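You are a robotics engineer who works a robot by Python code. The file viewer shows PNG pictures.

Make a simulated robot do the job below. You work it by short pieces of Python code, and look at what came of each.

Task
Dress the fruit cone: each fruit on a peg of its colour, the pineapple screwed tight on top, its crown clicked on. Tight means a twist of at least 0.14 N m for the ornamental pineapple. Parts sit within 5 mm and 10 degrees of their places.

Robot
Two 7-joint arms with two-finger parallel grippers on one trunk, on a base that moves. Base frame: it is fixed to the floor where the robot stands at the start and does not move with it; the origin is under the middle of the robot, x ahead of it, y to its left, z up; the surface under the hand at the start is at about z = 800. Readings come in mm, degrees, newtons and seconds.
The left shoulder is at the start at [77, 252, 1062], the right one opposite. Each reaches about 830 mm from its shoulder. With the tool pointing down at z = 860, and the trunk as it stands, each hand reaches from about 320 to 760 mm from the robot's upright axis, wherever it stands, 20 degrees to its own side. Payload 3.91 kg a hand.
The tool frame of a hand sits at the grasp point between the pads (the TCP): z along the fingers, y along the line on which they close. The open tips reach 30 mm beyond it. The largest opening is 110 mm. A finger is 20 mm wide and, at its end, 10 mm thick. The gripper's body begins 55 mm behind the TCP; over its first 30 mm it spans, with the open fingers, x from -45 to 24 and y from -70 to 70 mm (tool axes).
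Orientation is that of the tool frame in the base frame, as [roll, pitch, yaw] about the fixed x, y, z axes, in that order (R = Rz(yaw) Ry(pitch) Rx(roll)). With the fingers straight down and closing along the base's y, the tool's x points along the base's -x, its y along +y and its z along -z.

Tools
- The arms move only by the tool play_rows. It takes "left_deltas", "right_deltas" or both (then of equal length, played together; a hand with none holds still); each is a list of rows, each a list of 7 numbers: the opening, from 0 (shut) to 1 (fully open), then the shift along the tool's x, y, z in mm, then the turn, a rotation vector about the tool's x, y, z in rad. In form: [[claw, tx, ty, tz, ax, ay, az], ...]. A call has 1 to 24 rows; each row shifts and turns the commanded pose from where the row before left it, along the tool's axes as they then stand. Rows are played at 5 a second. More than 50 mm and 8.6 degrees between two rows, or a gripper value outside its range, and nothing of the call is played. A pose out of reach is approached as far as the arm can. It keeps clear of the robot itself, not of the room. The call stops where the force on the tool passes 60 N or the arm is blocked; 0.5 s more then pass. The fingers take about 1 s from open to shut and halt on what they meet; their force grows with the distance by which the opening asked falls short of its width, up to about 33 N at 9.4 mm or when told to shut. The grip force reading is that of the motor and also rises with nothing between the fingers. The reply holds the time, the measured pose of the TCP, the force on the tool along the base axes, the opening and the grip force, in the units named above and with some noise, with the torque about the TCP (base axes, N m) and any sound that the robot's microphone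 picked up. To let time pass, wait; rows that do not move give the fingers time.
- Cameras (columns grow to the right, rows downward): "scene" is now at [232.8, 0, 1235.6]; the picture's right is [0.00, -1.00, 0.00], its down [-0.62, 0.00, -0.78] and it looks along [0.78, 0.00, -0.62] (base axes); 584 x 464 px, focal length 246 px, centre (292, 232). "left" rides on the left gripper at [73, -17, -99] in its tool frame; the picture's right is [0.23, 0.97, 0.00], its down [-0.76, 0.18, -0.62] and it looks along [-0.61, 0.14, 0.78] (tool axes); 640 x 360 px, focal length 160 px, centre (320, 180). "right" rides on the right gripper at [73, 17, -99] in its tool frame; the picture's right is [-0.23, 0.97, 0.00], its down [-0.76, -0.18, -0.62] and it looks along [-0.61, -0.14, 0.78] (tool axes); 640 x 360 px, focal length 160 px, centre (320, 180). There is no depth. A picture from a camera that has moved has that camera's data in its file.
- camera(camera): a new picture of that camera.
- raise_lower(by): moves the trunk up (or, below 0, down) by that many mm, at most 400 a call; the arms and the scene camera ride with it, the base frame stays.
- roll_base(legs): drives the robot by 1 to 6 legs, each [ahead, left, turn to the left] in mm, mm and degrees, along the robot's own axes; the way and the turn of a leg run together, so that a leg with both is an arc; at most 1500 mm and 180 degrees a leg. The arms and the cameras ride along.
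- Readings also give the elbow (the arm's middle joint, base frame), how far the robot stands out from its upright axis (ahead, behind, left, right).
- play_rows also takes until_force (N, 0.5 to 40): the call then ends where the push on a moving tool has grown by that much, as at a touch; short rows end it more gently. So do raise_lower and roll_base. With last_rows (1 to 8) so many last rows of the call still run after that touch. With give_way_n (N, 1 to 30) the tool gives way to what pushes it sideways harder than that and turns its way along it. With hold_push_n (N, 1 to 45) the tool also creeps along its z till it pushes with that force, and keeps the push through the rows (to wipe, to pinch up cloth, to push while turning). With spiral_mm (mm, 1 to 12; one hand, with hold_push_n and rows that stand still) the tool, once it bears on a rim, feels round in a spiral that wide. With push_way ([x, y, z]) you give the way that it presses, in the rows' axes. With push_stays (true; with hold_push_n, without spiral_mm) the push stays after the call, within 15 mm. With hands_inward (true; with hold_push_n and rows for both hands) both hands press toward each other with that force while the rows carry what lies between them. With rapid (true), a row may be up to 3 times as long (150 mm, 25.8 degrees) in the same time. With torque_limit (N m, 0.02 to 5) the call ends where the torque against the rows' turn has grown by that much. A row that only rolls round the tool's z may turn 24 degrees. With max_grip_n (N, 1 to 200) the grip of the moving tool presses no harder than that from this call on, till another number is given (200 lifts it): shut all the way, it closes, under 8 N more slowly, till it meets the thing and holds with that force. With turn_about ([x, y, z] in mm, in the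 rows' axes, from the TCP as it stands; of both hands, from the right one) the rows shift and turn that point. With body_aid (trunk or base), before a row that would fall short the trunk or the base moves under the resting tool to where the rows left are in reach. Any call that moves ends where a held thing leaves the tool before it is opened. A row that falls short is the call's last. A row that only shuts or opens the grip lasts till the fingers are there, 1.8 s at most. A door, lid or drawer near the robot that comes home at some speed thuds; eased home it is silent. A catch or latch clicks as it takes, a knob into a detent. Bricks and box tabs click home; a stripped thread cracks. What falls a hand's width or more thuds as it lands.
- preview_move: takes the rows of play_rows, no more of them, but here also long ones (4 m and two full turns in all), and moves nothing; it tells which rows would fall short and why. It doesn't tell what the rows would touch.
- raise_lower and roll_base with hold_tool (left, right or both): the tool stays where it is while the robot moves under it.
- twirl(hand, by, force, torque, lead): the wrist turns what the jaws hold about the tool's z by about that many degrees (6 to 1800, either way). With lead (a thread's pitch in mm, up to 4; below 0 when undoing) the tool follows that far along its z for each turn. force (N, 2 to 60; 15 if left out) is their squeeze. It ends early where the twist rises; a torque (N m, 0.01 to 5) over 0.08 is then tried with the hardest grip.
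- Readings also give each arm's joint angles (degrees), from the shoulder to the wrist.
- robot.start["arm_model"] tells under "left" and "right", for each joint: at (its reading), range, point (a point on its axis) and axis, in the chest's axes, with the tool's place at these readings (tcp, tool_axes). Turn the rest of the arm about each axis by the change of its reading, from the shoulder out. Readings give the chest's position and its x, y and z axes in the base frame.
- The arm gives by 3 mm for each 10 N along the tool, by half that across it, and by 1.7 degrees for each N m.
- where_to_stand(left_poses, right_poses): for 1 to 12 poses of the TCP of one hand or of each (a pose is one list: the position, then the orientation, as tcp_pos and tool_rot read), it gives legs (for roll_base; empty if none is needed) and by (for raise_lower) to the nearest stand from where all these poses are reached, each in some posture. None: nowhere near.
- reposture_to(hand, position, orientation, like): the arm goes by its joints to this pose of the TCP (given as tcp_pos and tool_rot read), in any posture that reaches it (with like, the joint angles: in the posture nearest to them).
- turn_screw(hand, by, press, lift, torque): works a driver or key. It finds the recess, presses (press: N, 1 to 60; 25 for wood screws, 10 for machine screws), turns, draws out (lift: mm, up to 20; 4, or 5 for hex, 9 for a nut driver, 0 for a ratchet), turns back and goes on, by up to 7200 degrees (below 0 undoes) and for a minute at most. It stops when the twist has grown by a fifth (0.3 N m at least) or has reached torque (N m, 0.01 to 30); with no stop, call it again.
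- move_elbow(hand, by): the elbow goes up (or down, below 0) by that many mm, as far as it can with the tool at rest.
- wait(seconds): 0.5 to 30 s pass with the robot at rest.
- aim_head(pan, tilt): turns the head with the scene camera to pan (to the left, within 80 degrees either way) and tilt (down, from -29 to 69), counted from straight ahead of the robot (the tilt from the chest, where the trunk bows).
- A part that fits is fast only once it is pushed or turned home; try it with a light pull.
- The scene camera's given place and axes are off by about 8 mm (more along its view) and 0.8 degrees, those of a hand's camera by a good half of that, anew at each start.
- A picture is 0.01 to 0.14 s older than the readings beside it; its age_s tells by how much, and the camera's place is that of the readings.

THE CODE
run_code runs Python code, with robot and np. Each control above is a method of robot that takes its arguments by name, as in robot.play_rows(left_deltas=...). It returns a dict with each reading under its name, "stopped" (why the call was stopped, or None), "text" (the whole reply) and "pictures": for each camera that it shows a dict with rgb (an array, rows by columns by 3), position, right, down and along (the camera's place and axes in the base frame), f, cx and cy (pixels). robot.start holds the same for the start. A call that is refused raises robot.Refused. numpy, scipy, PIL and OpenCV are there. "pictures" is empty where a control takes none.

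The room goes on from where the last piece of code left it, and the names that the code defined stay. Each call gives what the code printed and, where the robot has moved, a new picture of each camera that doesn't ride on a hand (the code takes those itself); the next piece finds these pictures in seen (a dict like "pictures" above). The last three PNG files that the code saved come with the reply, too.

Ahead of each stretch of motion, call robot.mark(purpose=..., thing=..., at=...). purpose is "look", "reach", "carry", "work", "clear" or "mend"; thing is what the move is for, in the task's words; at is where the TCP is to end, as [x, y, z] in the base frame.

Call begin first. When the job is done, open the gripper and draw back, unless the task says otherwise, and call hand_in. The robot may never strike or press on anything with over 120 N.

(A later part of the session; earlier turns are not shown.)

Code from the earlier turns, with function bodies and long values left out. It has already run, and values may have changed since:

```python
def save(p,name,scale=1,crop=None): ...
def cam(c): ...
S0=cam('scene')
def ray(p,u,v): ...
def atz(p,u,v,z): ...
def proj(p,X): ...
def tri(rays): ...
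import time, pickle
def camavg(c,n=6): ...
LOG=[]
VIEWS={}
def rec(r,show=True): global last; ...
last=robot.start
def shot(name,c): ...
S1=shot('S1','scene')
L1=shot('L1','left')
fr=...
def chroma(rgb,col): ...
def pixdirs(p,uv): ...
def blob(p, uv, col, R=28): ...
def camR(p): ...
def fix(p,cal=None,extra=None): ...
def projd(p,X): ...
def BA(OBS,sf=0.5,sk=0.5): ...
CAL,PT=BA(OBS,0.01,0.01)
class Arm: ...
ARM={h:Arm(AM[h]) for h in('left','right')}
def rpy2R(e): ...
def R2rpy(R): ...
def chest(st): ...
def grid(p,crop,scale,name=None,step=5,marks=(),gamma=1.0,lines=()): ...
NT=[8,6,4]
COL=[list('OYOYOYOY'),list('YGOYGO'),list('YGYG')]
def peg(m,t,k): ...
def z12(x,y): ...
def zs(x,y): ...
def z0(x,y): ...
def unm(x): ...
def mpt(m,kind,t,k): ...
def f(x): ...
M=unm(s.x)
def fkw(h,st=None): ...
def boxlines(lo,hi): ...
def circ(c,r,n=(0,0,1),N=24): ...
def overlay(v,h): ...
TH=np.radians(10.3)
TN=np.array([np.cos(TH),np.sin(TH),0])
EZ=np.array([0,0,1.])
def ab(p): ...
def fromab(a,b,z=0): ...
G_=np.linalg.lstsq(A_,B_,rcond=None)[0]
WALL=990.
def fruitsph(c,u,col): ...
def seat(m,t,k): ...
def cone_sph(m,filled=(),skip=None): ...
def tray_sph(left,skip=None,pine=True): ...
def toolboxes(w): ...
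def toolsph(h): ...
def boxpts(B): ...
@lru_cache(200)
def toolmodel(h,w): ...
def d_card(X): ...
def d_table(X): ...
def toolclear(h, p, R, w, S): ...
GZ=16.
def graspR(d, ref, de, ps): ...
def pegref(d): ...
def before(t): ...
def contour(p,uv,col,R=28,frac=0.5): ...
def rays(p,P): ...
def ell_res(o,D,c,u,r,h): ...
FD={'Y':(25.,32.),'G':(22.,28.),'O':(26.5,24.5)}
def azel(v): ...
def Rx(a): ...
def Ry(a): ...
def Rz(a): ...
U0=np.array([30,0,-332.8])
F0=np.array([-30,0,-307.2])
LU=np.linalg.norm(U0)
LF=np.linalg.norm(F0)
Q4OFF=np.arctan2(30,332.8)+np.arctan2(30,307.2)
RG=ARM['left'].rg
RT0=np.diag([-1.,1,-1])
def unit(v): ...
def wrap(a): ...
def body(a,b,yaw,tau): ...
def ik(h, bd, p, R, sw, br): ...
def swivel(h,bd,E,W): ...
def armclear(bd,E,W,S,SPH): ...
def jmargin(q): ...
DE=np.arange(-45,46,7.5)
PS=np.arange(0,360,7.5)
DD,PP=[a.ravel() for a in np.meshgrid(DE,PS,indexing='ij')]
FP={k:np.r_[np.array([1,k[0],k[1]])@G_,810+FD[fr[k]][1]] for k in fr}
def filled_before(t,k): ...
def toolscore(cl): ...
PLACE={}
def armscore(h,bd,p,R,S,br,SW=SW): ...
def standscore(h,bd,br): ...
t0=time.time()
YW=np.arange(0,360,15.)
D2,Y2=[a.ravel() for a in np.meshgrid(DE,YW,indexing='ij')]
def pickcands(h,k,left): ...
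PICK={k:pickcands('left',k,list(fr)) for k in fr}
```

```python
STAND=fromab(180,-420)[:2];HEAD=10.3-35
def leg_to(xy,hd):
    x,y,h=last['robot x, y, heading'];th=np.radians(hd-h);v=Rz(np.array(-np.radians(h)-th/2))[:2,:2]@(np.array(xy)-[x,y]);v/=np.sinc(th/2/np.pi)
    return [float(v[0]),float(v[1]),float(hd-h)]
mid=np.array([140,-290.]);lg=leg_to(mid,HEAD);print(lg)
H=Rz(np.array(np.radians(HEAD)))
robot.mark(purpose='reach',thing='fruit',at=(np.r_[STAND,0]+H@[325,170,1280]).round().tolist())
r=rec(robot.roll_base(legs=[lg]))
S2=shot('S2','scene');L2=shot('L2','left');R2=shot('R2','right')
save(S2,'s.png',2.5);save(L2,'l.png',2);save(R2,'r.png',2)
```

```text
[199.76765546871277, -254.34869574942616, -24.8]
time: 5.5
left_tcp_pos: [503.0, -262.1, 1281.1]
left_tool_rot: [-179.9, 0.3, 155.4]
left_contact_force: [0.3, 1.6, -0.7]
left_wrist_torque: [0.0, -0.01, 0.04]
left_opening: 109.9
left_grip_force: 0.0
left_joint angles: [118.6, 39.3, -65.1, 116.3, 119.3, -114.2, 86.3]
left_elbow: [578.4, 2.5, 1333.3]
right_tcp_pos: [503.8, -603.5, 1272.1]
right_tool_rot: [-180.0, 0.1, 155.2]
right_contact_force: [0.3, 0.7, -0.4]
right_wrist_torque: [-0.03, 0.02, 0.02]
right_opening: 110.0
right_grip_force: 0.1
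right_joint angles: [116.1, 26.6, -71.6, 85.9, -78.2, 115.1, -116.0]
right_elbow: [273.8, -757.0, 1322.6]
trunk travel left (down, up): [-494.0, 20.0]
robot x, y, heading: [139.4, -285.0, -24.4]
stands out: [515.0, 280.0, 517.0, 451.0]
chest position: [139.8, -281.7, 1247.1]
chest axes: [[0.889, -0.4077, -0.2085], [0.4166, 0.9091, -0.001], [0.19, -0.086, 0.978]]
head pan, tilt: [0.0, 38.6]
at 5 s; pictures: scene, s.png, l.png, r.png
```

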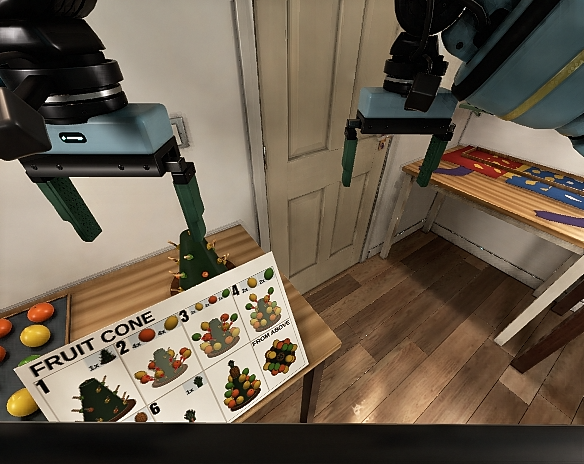

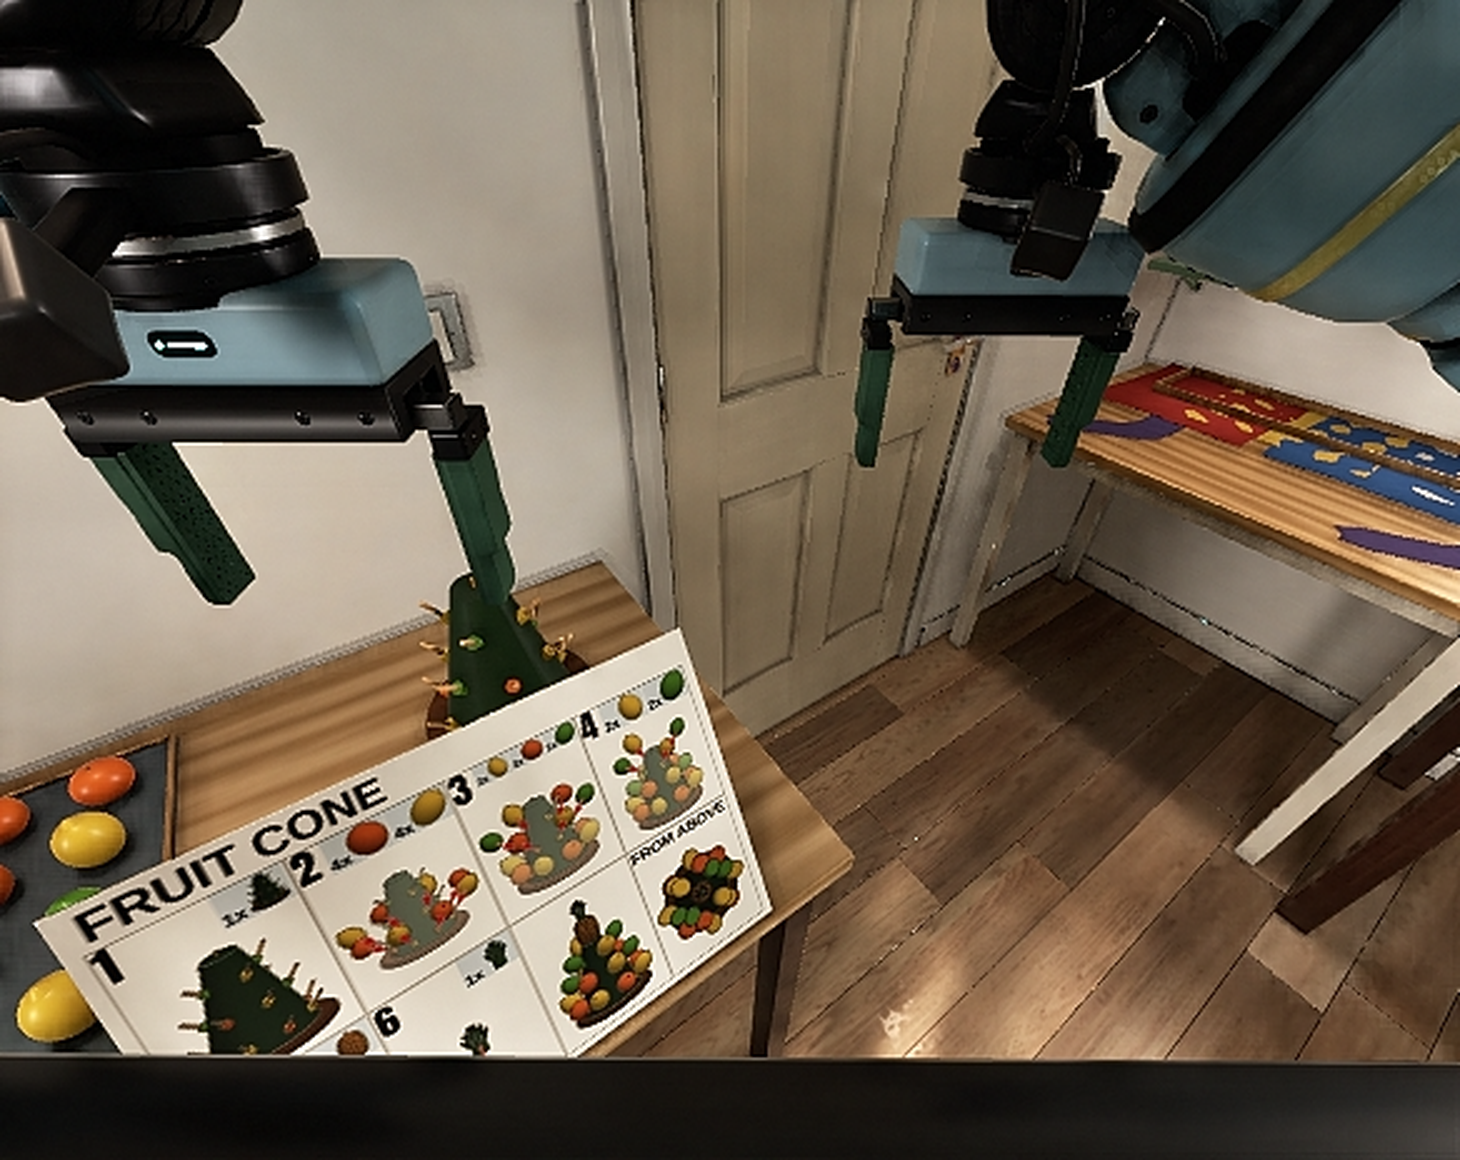

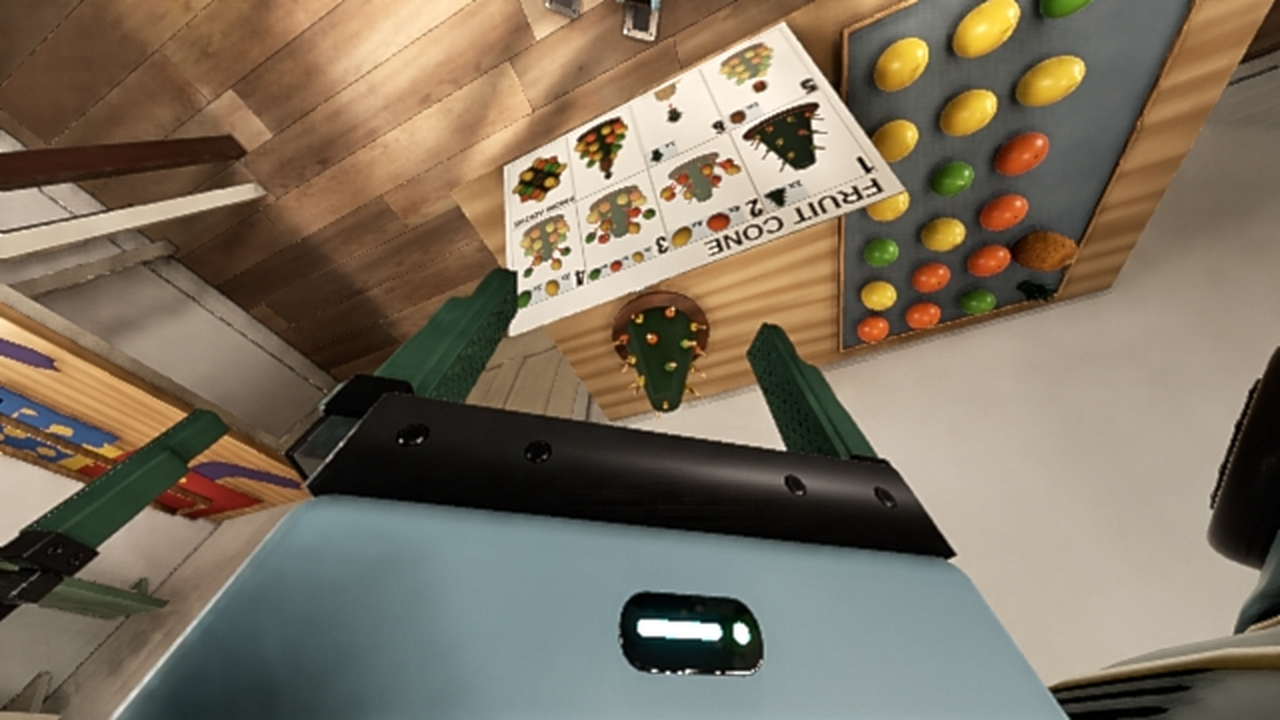

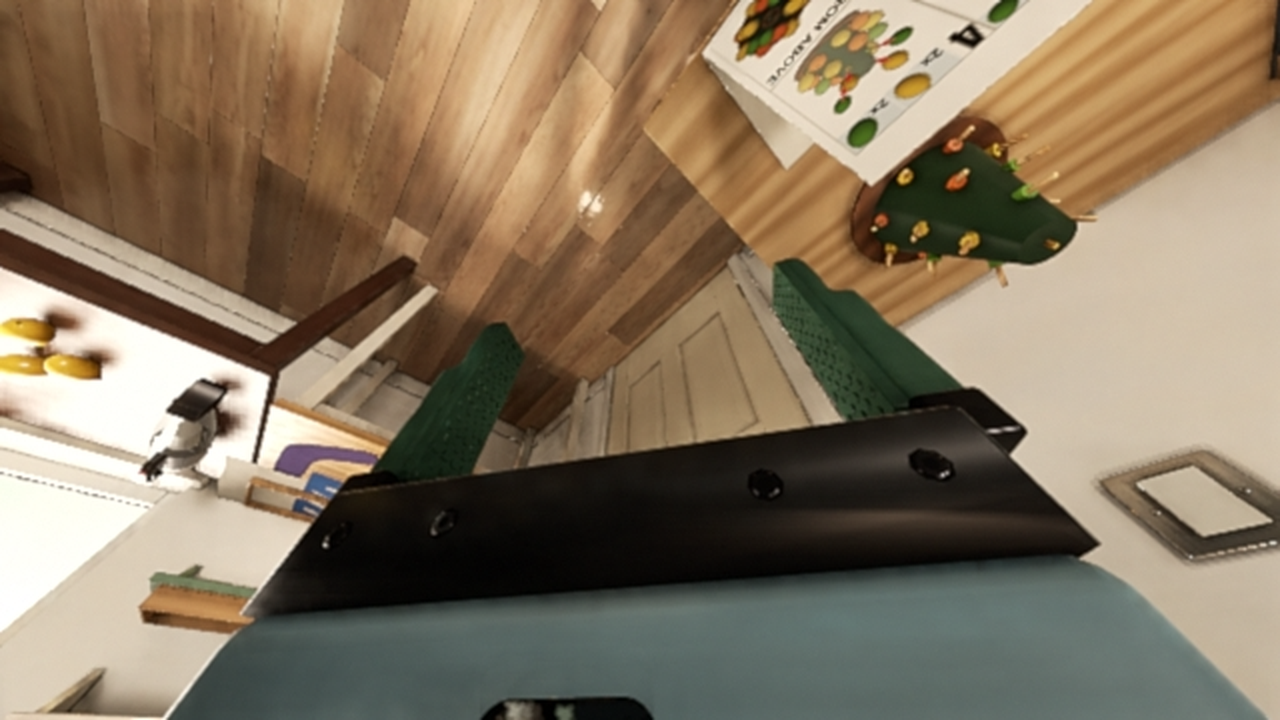

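```python
X,e=tri([ray(fix(S0),405.5,51),ray(fix(R2),1199/2,501/2)]);print('switch',ab(X),e)
X,e=tri([ray(fix(S2),603/2.5,562/2.5),ray(fix(L2),608/2,421/2),ray(fix(S1),*zs(920,385))]);print('table BR',ab(X),e)
X,e=tri([ray(fix(S2),679/2.5,629/2.5),ray(fix(L2),508/2,336/2),ray(fix(R2),871/2,186/2)]);print('card TR',ab(X),e, ab(PT['cTR']))
X,e=tri([ray(fix(S2),33/2.5,921/2.5),ray(fix(L2),906/2,192/2),ray(fix(S0),792/2.5,462/2.5)]);print('card TL',ab(X),e, ab(PT['cTL']))
lg=leg_to(STAND,HEAD);lg[2]=0.;print(lg)
r=rec(robot.roll_base(legs=[lg]))
S3=shot('S3','scene');L3=shot('L3','left');R3=shot('R3','right')
save(S3,'s.png',2.5);save(L3,'l.png',2);save(R3,'r.png',2)
```

```text
switch [ 985.39 -488.57 1198.78] [np.float64(1.7971772279555824), np.float64(1.7971772279558453)]
table BR [ 965.55 -651.23  808.83] [np.float64(2.5444304992194104), np.float64(2.1889343494810136), np.float64(4.340174658534057)]
card TR [ 518.81 -545.76 1069.  ] [np.float64(2.0165959421340816), np.float64(1.6111975271746686), np.float64(0.9231634961769185)] [ 519.42 -546.06 1069.79]
card TL [ 519.48 -124.72 1069.18] [np.float64(0.8208346593460509), np.float64(0.8271076403902785), np.float64(0.8134780268431884)] [ 523.63 -126.06 1066.16]
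[142.50593998050246, -40.49920342822964, 0.0]
time: 11.3
left_tcp_pos: [600.1, -345.9, 1281.5]
left_tool_rot: [-179.9, 0.3, 155.3]
left_contact_force: [0.1, 0.7, 1.0]
left_wrist_torque: [0.0, 0.0, 0.03]
left_opening: 109.9
left_grip_force: 0.1
left_joint angles: [118.6, 39.3, -65.1, 116.3, 119.3, -114.2, 86.3]
left_elbow: [672.7, -77.7, 1336.0]
right_tcp_pos: [599.6, -687.1, 1271.1]
right_tool_rot: [179.9, 0.1, 155.2]
right_contact_force: [-0.1, 0.6, -0.4]
right_wrist_torque: [0.0, 0.04, 0.04]
right_opening: 110.0
right_grip_force: 0.1
right_joint angles: [116.1, 26.6, -71.6, 85.9, -78.2, 115.1, -116.0]
right_elbow: [369.6, -839.0, 1327.7]
trunk travel left (down, up): [-494.0, 20.0]
robot x, y, heading: [237.5, -362.8, -24.8]
stands out: [516.0, 280.0, 516.0, 452.0]
chest position: [235.4, -364.3, 1245.5]
chest axes: [[0.8885, -0.4082, -0.2096], [0.4175, 0.9087, 0.0], [0.1904, -0.0875, 0.9778]]
head pan, tilt: [0.0, 38.6]
stops so far: 1
stopped in leg 1: the robot was blocked (the scanner: something stands in the base's way); the commanded pose is now the measured one
at 11 s; pictures: scene, s.png, l.png, r.png
```

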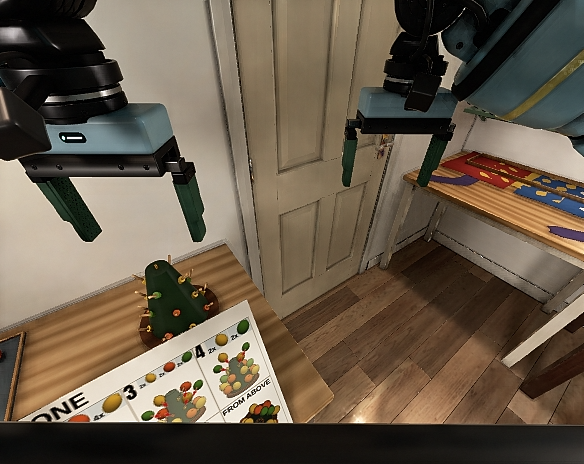

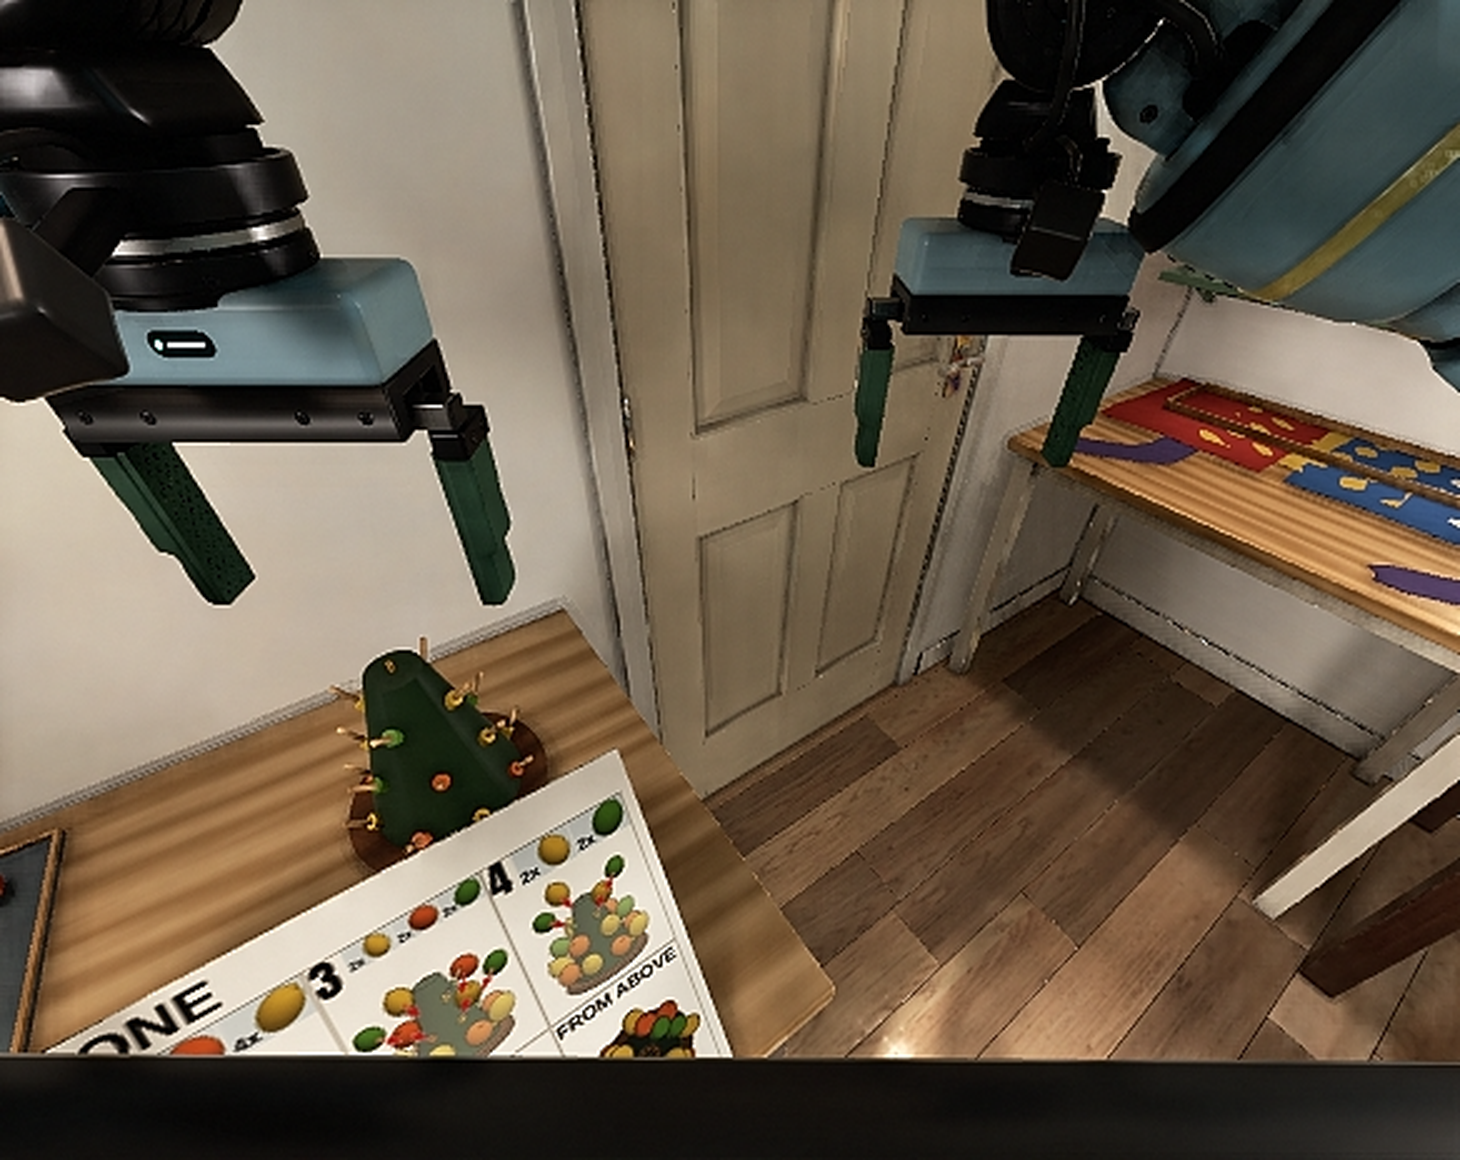

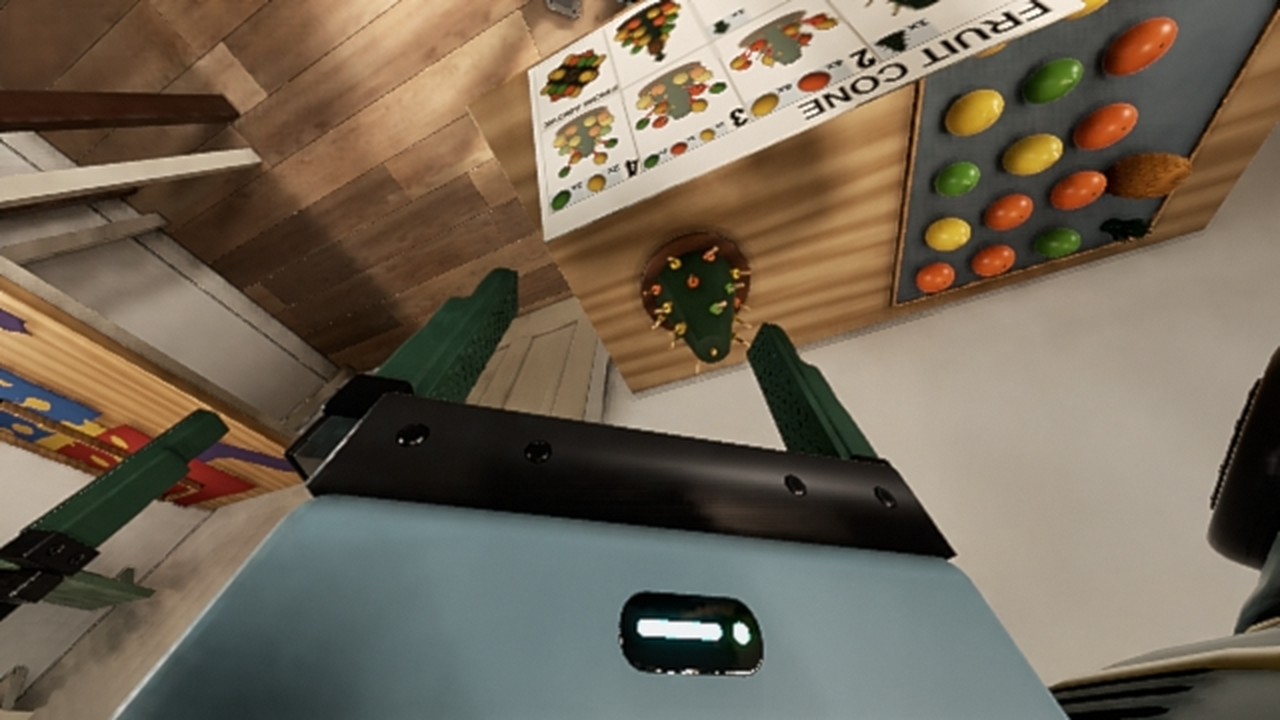

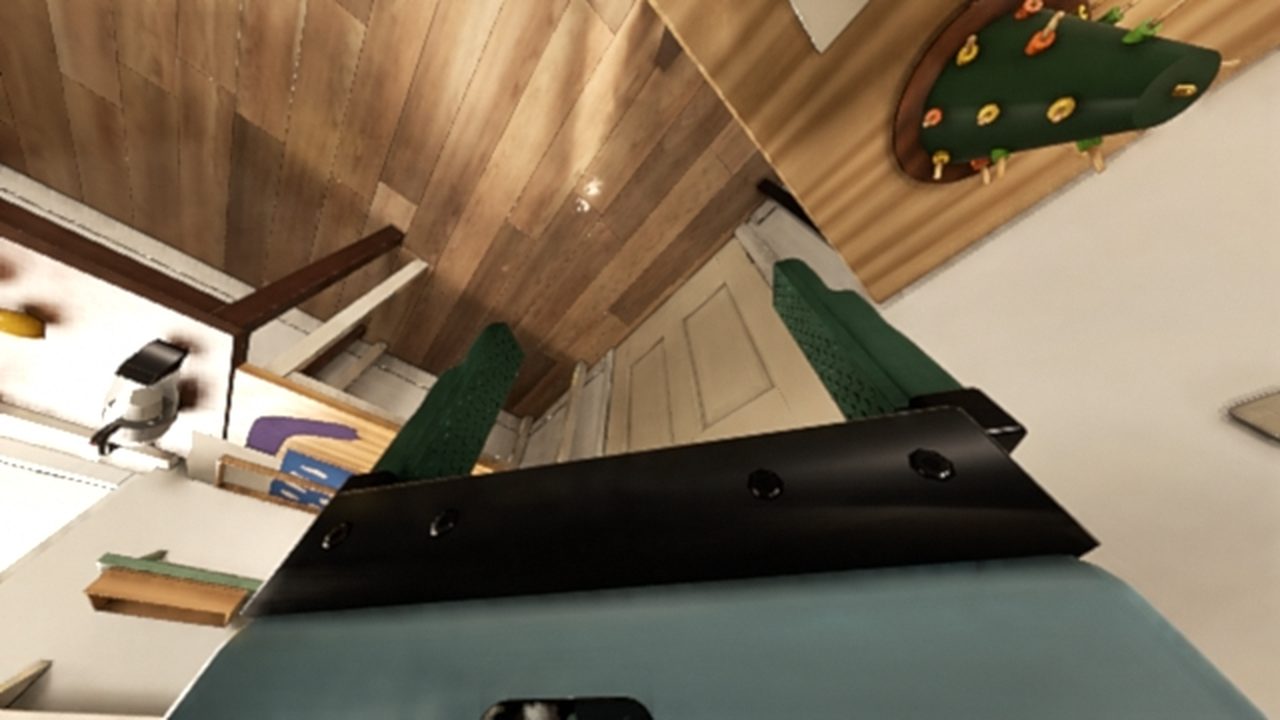

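```python
WALL=988.
bd=chest(last);print(ab(bd[0]),ab(bd[0]+bd[1]@[20,252,0]))
print('pegs',standscore('left',bd,-1).round().astype(int))
for tau in(.8,.6): print(tau,standscore('left',body(167,-400,-35,tau),-1).round().astype(int))
def conemarks(p,m=None):
    m=m or M;out=[]
    for t in range(3):
        for k in range(NT[t]):
            out.append((*projd(p,mpt(m,'c',t,k)),'cyan'));out.append((*projd(p,mpt(m,'t',t,k)),'magenta',f'{t}{k}'))
    out.append((*projd(p,mpt(m,'top',0,0)),'white'));return out
grid(S3,(120,245,230,355),11,'s.png',marks=conemarks(fix(S3)),gamma=.75)
grid(R3,(440,0,640,100),7,'r.png',marks=conemarks(fix(R3)),gamma=.75)
grid(L3,(310,110,390,195),13,'l.png',marks=conemarks(fix(L3)),gamma=.75);
```

```text
[ 166.47 -400.52 1245.5 ] [ 326.95 -205.24 1241.31]
pegs [59 41 50 24 53 28 28 23 63 60 47 63 58 36 83 65 83 65]
0.8 [57 40 50 24 53 27 29 24 63 52 47 63 60 36 83 65 83 65]
0.6 [41 36 37 24 49 28 28 24 50 48 47 62 57 36 70 65 72 65]
at 11 s; pictures: s.png, r.png, l.png
```

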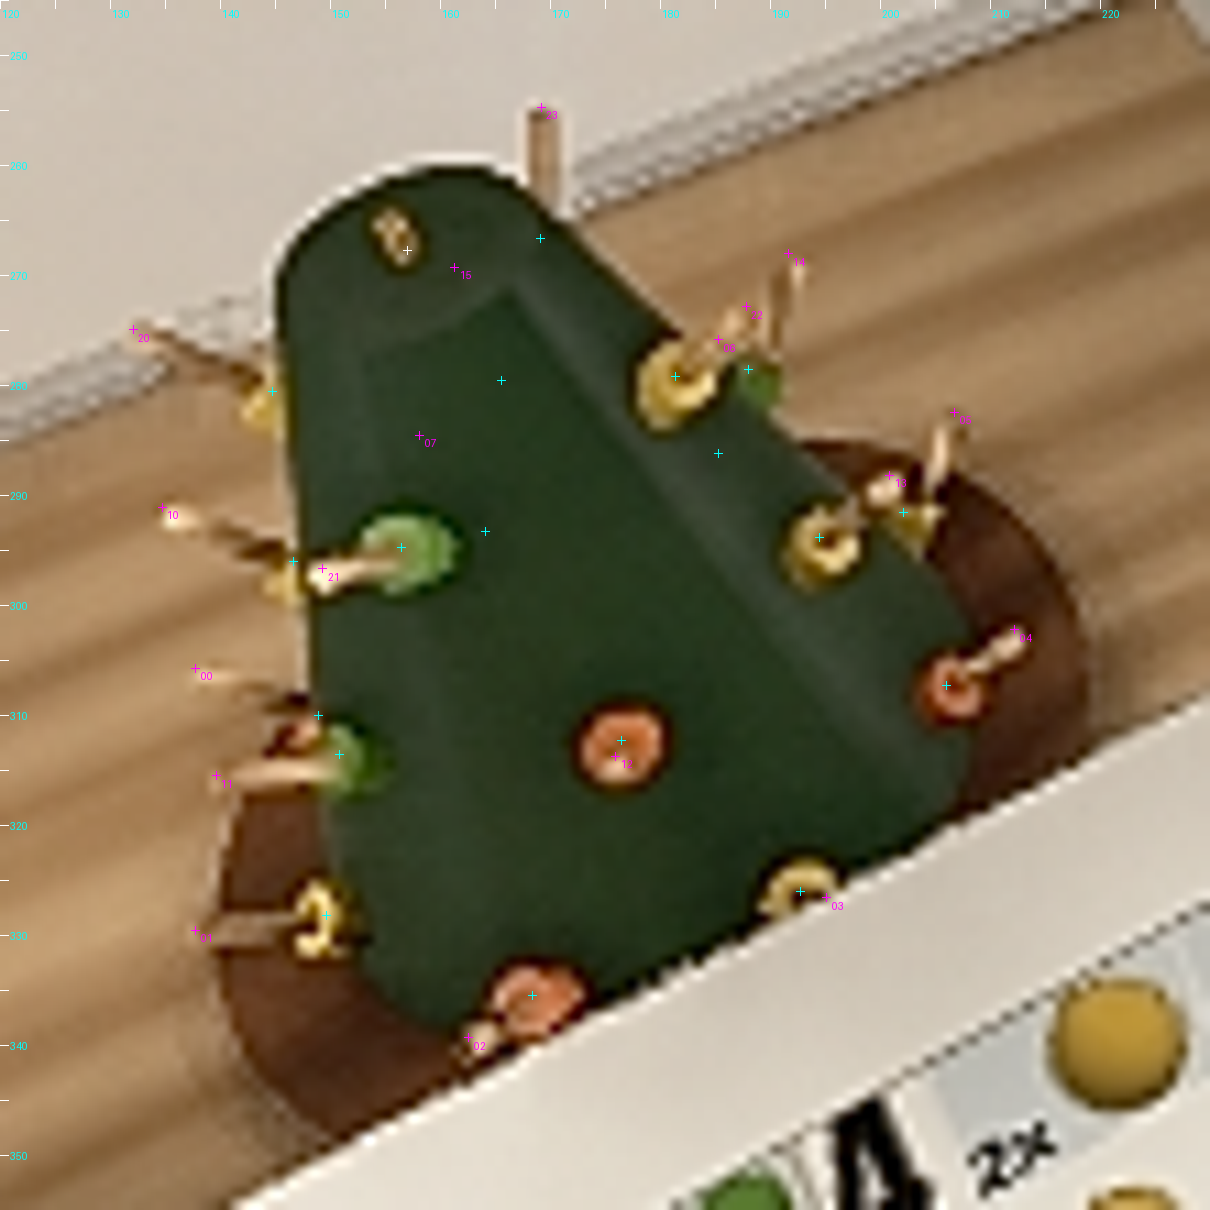

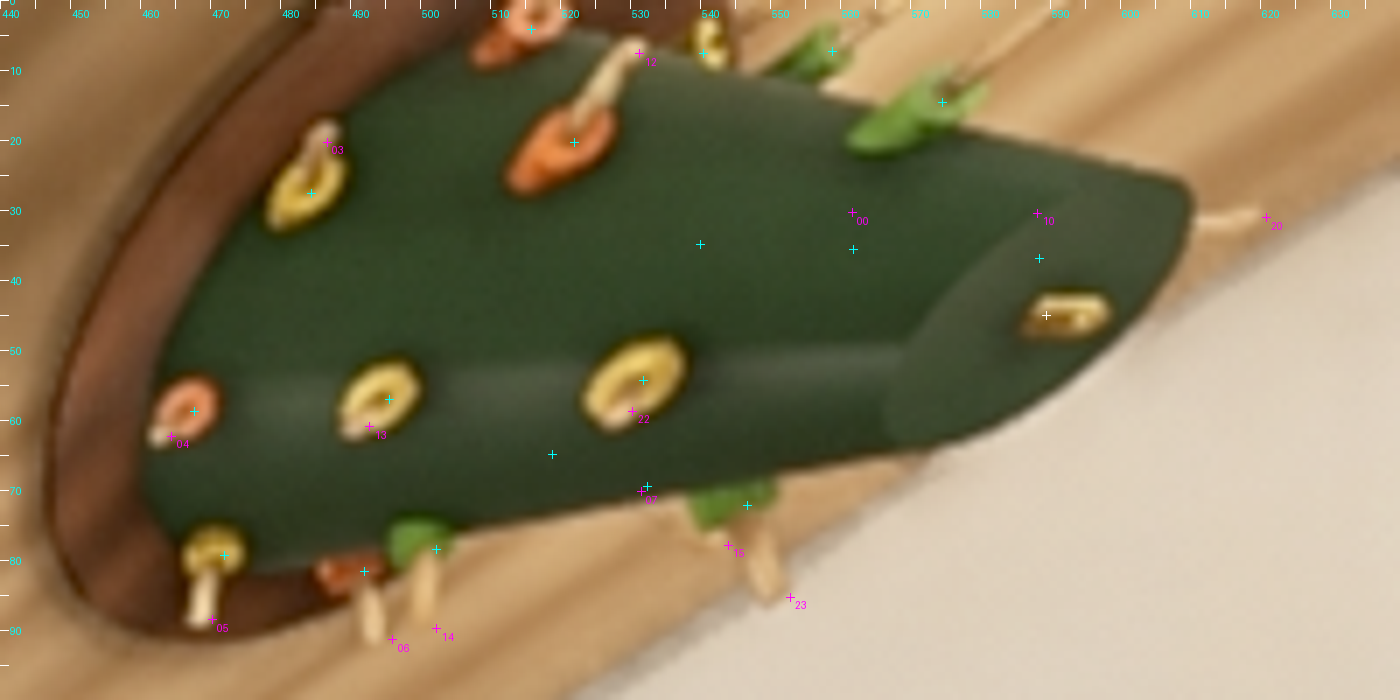

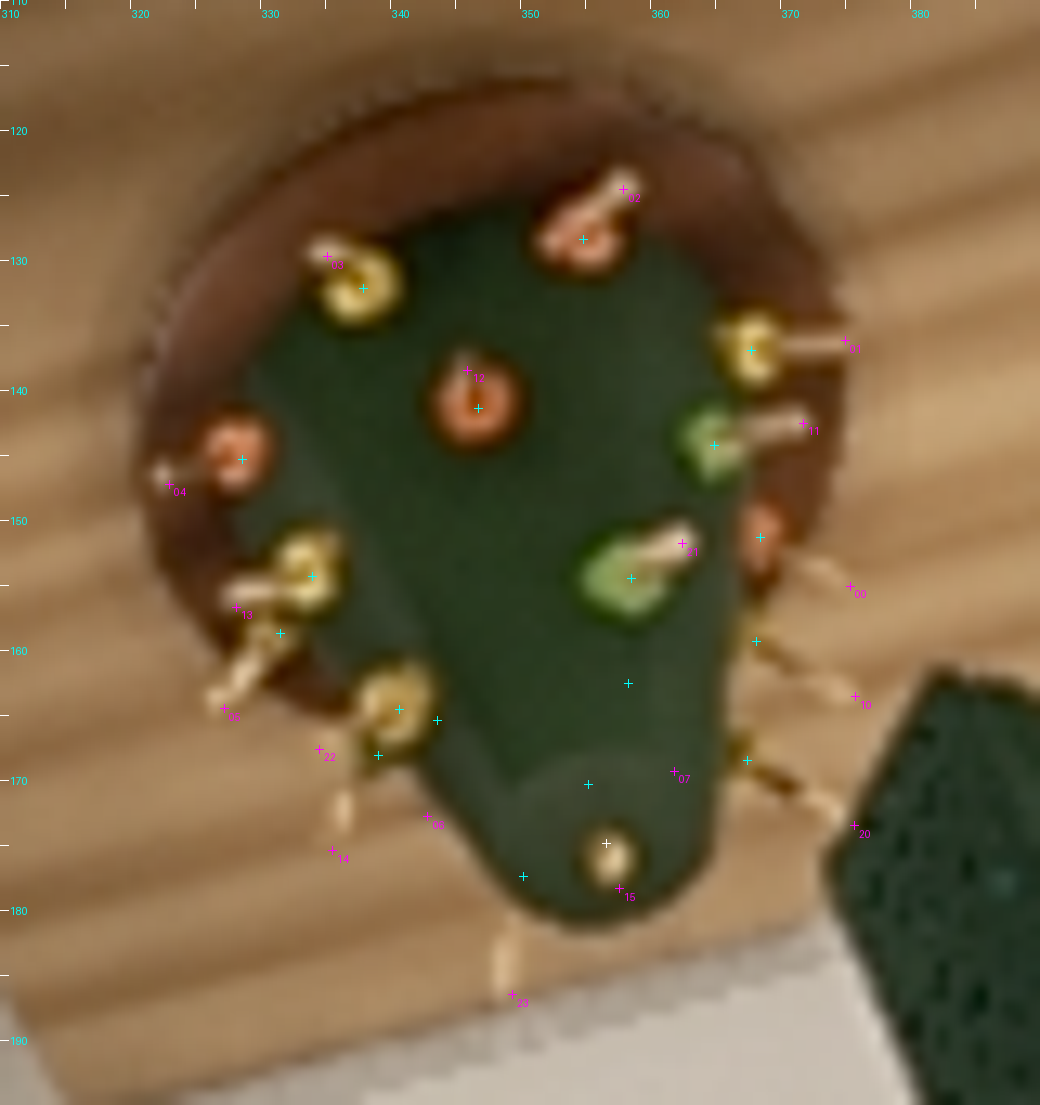

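```python
for n,p in VIEWS.items():
    if p['cam']=='scene':
        c,C=chest(p['state']);print(n,C.T@(p['position']-c),R2rpy(C.T@camR(p)),p['position'],p['along'],p['right']);continue
    h=p['cam'];st=p['state'];t,R,_,_=fkw(h,st);tr=np.array(st[h+'_tcp_pos']);Rr=rpy2R(st[h+'_tool_rot'])
    print(n,'cam in FK',R.T@(p['position']-t),R2rpy(R.T@camR(p)),'cam in reading',Rr.T@(p['position']-tr),R2rpy(Rr.T@camR(p)),'reading-FK',tr-t)
print([k for k in last])
```

```text
S0 [ 58.87   0.3  230.13] [-96.35   0.   -90.  ] [ 232.8    0.  1235.6] [ 0.78  0.   -0.62] [ 0. -1.  0.]
L0 cam in FK [ 74.83 -17.24 -98.36] [-38.48   0.09  76.82] cam in reading [ 75.2  -19.37 -98.07] [-38.59   0.04  76.76] reading-FK [0.19 2.09 0.15]
R0 cam in FK [  73.75   18.11 -100.09] [-38.65  -0.09 103.06] cam in reading [ 72.37  17.43 -99.8 ] [-38.59  -0.11 103.19] reading-FK [-1.22  0.87  0.37]
S1 [ 91.18   0.4  206.67] [-116.51    0.    -90.  ] [ 133.8    0.  1428.7] [ 0.78  0.   -0.62] [ 0. -1.  0.]
L1 cam in FK [ 73.22 -16.74 -98.4 ] [-38.59   0.02  76.95] cam in reading [ 74.   -16.97 -98.27] [-38.52   0.06  76.92] reading-FK [0.93 0.16 0.23]
R1 cam in FK [ 71.47  17.1  -98.39] [-38.68   0.   103.05] cam in reading [ 71.44  16.92 -99.08] [-38.64  -0.04 103.27] reading-FK [ 0.13  0.5  -0.63]
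S2 [ 90.25  -0.16 205.44] [-116.51   -0.    -89.99] [ 259.  -336.3 1429.2] [ 0.71 -0.33 -0.62] [-0.42 -0.91  0.  ]
L2 cam in FK [ 73.81 -17.87 -97.61] [-38.55  -0.    76.89] cam in reading [ 72.33 -17.14 -99.55] [-38.46   0.01  76.9 ] reading-FK [-1.49 -0.09 -1.83]
R2 cam in FK [ 72.66  16.64 -98.22] [-38.54   0.04 103.17] cam in reading [ 71.97  16.68 -99.63] [-38.58  -0.08 103.02] reading-FK [-0.68  0.31 -1.46]
S3 [ 90.85  -0.65 207.14] [-116.51   -0.    -90.  ] [ 355.3 -420.1 1429. ] [ 0.71 -0.33 -0.62] [-0.42 -0.91  0.  ]
L3 cam in FK [ 73.08 -18.26 -99.82] [-38.52  -0.02  76.89] cam in reading [ 73.16 -17.55 -99.65] [-38.39   0.07  76.87] reading-FK [-0.03 -0.9   0.35]
R3 cam in FK [ 71.22  16.6  -98.46] [-38.5    0.02 103.28] cam in reading [ 71.12  17.13 -98.69] [-38.49  -0.15 103.18] reading-FK [-0.19 -0.31 -0.22]
['stopped', 'text', 'time', 'left_tcp_pos', 'left_tool_rot', 'left_contact_force', 'left_wrist_torque', 'left_opening', 'left_grip_force', 'left_joint angles', 'left_elbow', 'right_tcp_pos', 'right_tool_rot', 'right_contact_force', 'right_wrist_torque', 'right_opening', 'right_grip_force', 'right_joint angles', 'right_elbow', 'trunk travel left (down, up)', 'robot x, y, heading', 'stands out', 'chest position', 'chest axes', 'head pan, tilt', 'stops so far', 'stopped in leg 1', 'pictures']
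at 11 s; pictures: none, as the robot has not moved
```

```python
robot.mark(purpose='look',thing='fruit cone and fruit',at=last['left_tcp_pos'])
r=rec(robot.aim_head(pan=48,tilt=46))
print(r['pictures'].keys())
S4=shot('S4','scene');print({k:v for k,v in S4.items() if k not in('rgb','state')})
save(S4,'s.png',2.5)
bd=chest(last)
for t in range(3):
  for k in range(NT[t]):
    D=PLACE['left',t,k];sc,q=armscore('left',bd,D['p'],D['R'],D['S'],-1);tot=np.minimum(sc.max(1),D['sc']);print(t,k,COL[t][k],round(M['phi'][t]+k*360/NT[t])%360)
    for e in(-45,-37.5,-30,-22.5,-15,0,15,22.5,30,37.5,45):
        v=np.where(D['de']==e,tot,-99);i=v.argmax()
        if v[i]>min(tot.max()*.7,30):
            j=sc[i].argmax();print('    de',e,'ps',D['ps'][i],'tool',D['sc'][i].round(),'arm',sc[i].round().astype(int),'q',q[i,j].round().astype(int))
```

```text
77  -57]
    de 45 ps 217.5 tool 51.0 arm [-49 -38 -21  -7  -8 -38  12  52 -12] q [  88   62 -130   65 -144  -69   65]
1 1 G 129
    de -45 ps 315.0 tool 33.0 arm [-32  -2  26  37   7 -40  -4  -7 -54] q [   2   55   -5   92  143  -51 -129]
    de -37.5 ps 187.5 tool 41.0 arm [-57 -54 -22  23  32  36  11 -41 -77] q [ 108   67 -116  109   88  -62 -160]
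    de -30 ps 187.5 tool 40.0 arm [-48 -37  -9  23  35  43  -2 -52 -86] q [ 108   71 -118  113   83  -54 -158]
    de -22.5 ps 180.0 tool 51.0 arm [-40 -25 -11  10  28  46 -16 -63 -93] q [ 108   75 -119  118   71  -48 -157]
    de -15 ps 180.0 tool 52.0 arm [-45 -27 -18   5  28  53 -29 -74 -96] q [ 104   79 -118  121   64  -41 -154]
    de 0 ps 0.0 tool 49.0 arm [-51 -41 -22  -5  15  38 -48 -90 -85] q [ 68  85 -87 123  44 -25  35]
    de 15 ps 352.5 tool 58.0 arm [-48 -29 -21   8  42  63 -28 -73 -97] q [ 104   79 -118  122   59  -42   22]
    de 22.5 ps 352.5 tool 60.0 arm [-42 -28  -8  21  55  73 -15 -62 -92] q [ 108   75 -119  120   66  -50   21]
    de 30 ps 0.0 tool 51.0 arm [-47 -38 -11  29  73  84  -2 -51 -84] q [ 108   71 -118  115   77  -56   21]
    de 37.5 ps 150.0 tool 50.0 arm [-39 -11   9  25   3  -3  48 -13 -73] q [  58   82  -92  103 -138  -34    0]
    de 45 ps 150.0 tool 47.0 arm [-42  -4  14  28 -27   5  48  25 -49] q [  50   79  -85   97 -141  -44    1]
1 2 O 189
    de -37.5 ps 172.5 tool 36.0 arm [-62 -67 -31  18  68  94  42  -3 -39] q [ 105   49 -114  111   78  -75  -88]
    de -30 ps 187.5 tool 47.0 arm [-53 -65 -44   9  63  75  32 -12 -46] q [ 105   54 -116  119   64  -68  -68]
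    de -22.5 ps 180.0 tool 37.0 arm [-50 -65 -48   7  45  54  36  -7 -40] q [ 104   51 -116  121   57  -76  -67]
1 3 Y 249
    de -45 ps 195.0 tool 40.0 arm [-69 -58 -17  28  72  98  52   7 -30] q [ 104   42 -111  100   78  -65  -14]
    de -37.5 ps 195.0 tool 49.0 arm [-68 -56 -15  29  71 101  57  13 -25] q [ 104   38 -111   97   77  -73  -12]
    de -30 ps 187.5 tool 63.0 arm [-66 -51 -11  31  69  97  62  19 -19] q [ 103   33 -110   91   80  -81  -20]
    de -22.5 ps 187.5 tool 61.0 arm [-63 -53 -13  21  49  80  64  22 -15] q [ 102   29 -110   88   78  -88  -18]
    de -15 ps 195.0 tool 60.0 arm [-59 -58 -18   5  31  61  66  25 -12] q [ 110   21 -125   86   85  -84   -7]
    de 0 ps 187.5 tool 53.0 arm [-49 -58 -41 -25  -3  23  51  27 -10] q [ 105   12 -125   75   83  -98  -16]
    de 15 ps 0.0 tool 50.0 arm [-58 -53 -20   3  29  53  50  25 -12] q [ 100   24 -110   83   78  -96  154]
    de 22.5 ps 0.0 tool 53.0 arm [-63 -50 -11  18  47  57  55  23 -15] q [ 102   28 -110   85   81  -89  153]
    de 30 ps 0.0 tool 56.0 arm [-66 -47  -8  33  65  63  63  20 -18] q [ 91  34 -92  88  74 -93 149]
    de 37.5 ps 352.5 tool 47.0 arm [-69 -40  -3  36  72  90  63  18 -21] q [ 103   34 -109   85   92  -79  138]
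    de 45 ps 0.0 tool 35.0 arm [-68 -45  -6  34  73  83  58  12 -28] q [ 104   39 -110   90   92  -70  144]
1 4 G 309
    de -37.5 ps 180.0 tool 44.0 arm [-29  -6  19  46  65  75  70  23 -20] q [ 100   30 -107   60   98  -80    4]
    de -30 ps 172.5 tool 60.0 arm [ -4  11  26  43  58  58  58  29 -15] q [ 91  23 -90  45  88 -95 -10]
    de -22.5 ps 187.5 tool 40.0 arm [  0   7  16  29  30  30  30  30 -12] q [  91   16  -90   36   81 -101    0]
    de 30 ps 345.0 tool 45.0 arm [  3  13  27  38  37  39  41  31 -14] q [ 101   19 -121   40  120  -86  157]
    de 37.5 ps 15.0 tool 30.0 arm [-40 -15  13  31  40  43  41  24 -19] q [ 100   29 -107   65   88  -81 -158]
1 5 O 9
    de -37.5 ps 172.5 tool 36.0 arm [-23  -3  20  46  71  90  66  15 -31] q [  99   42 -106   61  106  -74   44]
    de -30 ps 180.0 tool 31.0 arm [  2  16  33  52  60  60  60  25 -21] q [ 90  35 -87  46  95 -90  44]
2 0 Y 69
    de -45 ps 180.0 tool 83.0 arm [-48 -20  14  51  84  98  31 -20 -61] q [ 114   57 -114   91   96  -76  125]
    de -37.5 ps 180.0 tool 81.0 arm [-46 -20  14  52  91  96  27 -25 -66] q [ 114   59 -115   89  103  -72  120]
    de -30 ps 180.0 tool 81.0 arm [-45 -20  13  51  90  96  25 -29 -70] q [ 113   61 -115   86  110  -69  113]
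    de -22.5 ps 180.0 tool 81.0 arm [-45 -21  11  49  88  98  24 -30 -72] q [ 112   62 -114   84  118  -68  106]
    de -15 ps 180.0 tool 81.0 arm [-45 -22   9  46  84 101  26 -30 -73] q [ 109   63 -113   81  126  -67   99]
    de 0 ps 0.0 tool 63.0 arm [-47 -26   3  37  71  66  21 -28 -67] q [ 81  65 -77  73 128 -76 -88]
    de 15 ps 0.0 tool 81.0 arm [-45 -22   9  46  84 101  26 -30 -73] q [ 109   63 -113   81  126  -67  -81]
    de 22.5 ps 0.0 tool 81.0 arm [-45 -21  11  49  88  98  24 -30 -72] q [ 112   62 -114   84  118  -68  -74]
    de 30 ps 0.0 tool 81.0 arm [-45 -20  13  51  90  96  25 -29 -70] q [ 113   61 -115   86  110  -69  -67]
    de 37.5 ps 0.0 tool 81.0 arm [-46 -20  14  52  91  96  27 -25 -66] q [ 114   59 -115   89  103  -72  -60]
    de 45 ps 0.0 tool 83.0 arm [-48 -20  14  51  84  98  31 -20 -61] q [ 114   57 -114   91   96  -76  -55]
2 1 G 159
    de -45 ps 180.0 tool 65.0 arm [-66 -47  -4  43  84  91  25 -23 -59] q [ 116   57 -117  109   94  -75 -128]
    de -37.5 ps 180.0 tool 62.0 arm [-70 -57 -12  40  87  85  17 -30 -64] q [  93   63  -88  115   79  -83 -124]
    de -30 ps 180.0 tool 59.0 arm [-64 -67 -18  37  70  70   8 -37 -69] q [  91   66  -87  121   71  -79 -120]
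    de -22.5 ps 180.0 tool 58.0 arm [-57 -60 -20  35  55  55   0 -43 -74] q [  88   69  -85  126   61  -76 -116]
    de -15 ps 187.5 tool 49.0 arm [-46 -43 -13  35  42  42 -11 -52 -81] q [  82   72  -82  130   52  -71 -106]
    de 15 ps 315.0 tool 31.0 arm [-48 -56 -33  20  35  35  11 -31 -61] q [ 85  65 -88 132  41 -86  33]
    de 22.5 ps 30.0 tool 37.0 arm [-49 -37  -3  43  55  55 -23 -64 -92] q [ 80  75 -78 126  66 -63  84]
    de 30 ps 7.5 tool 49.0 arm [-63 -65 -16  38  71  71   2 -43 -74] q [ 90  68 -86 120  73 -75  64]
    de 37.5 ps 0.0 tool 62.0 arm [-70 -57 -12  40  87  85  17 -30 -64] q [ 93  63 -88 115  79 -83  56]
    de 45 ps 0.0 tool 65.0 arm [-66 -47  -4  43  84  91  25 -23 -59] q [ 116   57 -117  109   94  -75   52]
2 2 Y 249
    de -45 ps 180.0 tool 83.0 arm [-56 -22  17  54  87 109  54   8 -32] q [ 111   43 -111   93   97  -75  -38]
    de -37.5 ps 180.0 tool 81.0 arm [-58 -22   6  36  69 103  59  13 -26] q [ 111   39 -110   93   92  -81  -34]
    de -30 ps 180.0 tool 81.0 arm [-60 -35 -10  19  51  84  63  18 -20] q [ 109   36 -109   91   88  -87  -31]
    de -22.5 ps 187.5 tool 71.0 arm [-67 -43 -22   5  36  68  65  22 -16] q [ 108   33 -109   93   82  -92  -20]
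    de -15 ps 172.5 tool 71.0 arm [-66 -58 -41 -16  13  44  69  27 -11] q [ 116   23 -124   86   93  -90  -35]
    de 0 ps 0.0 tool 81.0 arm [-67 -70 -61 -43 -18  10  41  30  -7] q [ 112   17 -123   82   86 -101  155]
    de 15 ps 352.5 tool 71.0 arm [-66 -58 -41 -16  13  44  69  27 -11] q [ 116   23 -124   86   93  -90  145]
    de 22.5 ps 352.5 tool 69.0 arm [-63 -50 -28  -1  29  61  67  24 -15] q [ 118   26 -125   87   98  -84  142]
    de 30 ps 0.0 tool 81.0 arm [-60 -35 -10  19  51  70  63  18 -20] q [ 109   36 -109   91   88  -87  149]
    de 37.5 ps 0.0 tool 81.0 arm [-58 -22   6  36  69  79  59  13 -26] q [ 111   39 -110   93   92  -81  146]
    de 45 ps 0.0 tool 83.0 arm [-56 -22  17  54  87  90  54   8 -32] q [ 111   43 -111   93   97  -75  142]
2 3 G 339
    de -45 ps 180.0 tool 65.0 arm [-22   3  33  61  89 109  58   9 -34] q [ 108   41 -109   74   98  -76   35]
    de -37.5 ps 180.0 tool 62.0 arm [-17   0  21  45  70  94  64  15 -29] q [ 107   37 -108   65  103  -84   29]
    de -30 ps 180.0 tool 59.0 arm [-23  -9   9  29  50  70  70  22 -23] q [ 104   31 -107   53  107  -92   23]
    de -22.5 ps 180.0 tool 45.0 arm [-22 -13   0  14  28  33  33  29 -16] q [ 101   24 -106   37  108 -101   15]
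    de 30 ps 37.5 tool 37.0 arm [-32 -25 -13   1  18  35  53  30 -15] q [ 107   19 -122   44  107  -97 -126]
    de 37.5 ps 15.0 tool 47.0 arm [-24 -11   8  30  54  79  67  19 -24] q [ 106   33 -108   64   96  -89 -136]
    de 45 ps 7.5 tool 57.0 arm [-24   3  26  51  78 105  60  12 -31] q [ 108   39 -109   74   94  -79 -137]
at 13 s; pictures: scene, s.png
```

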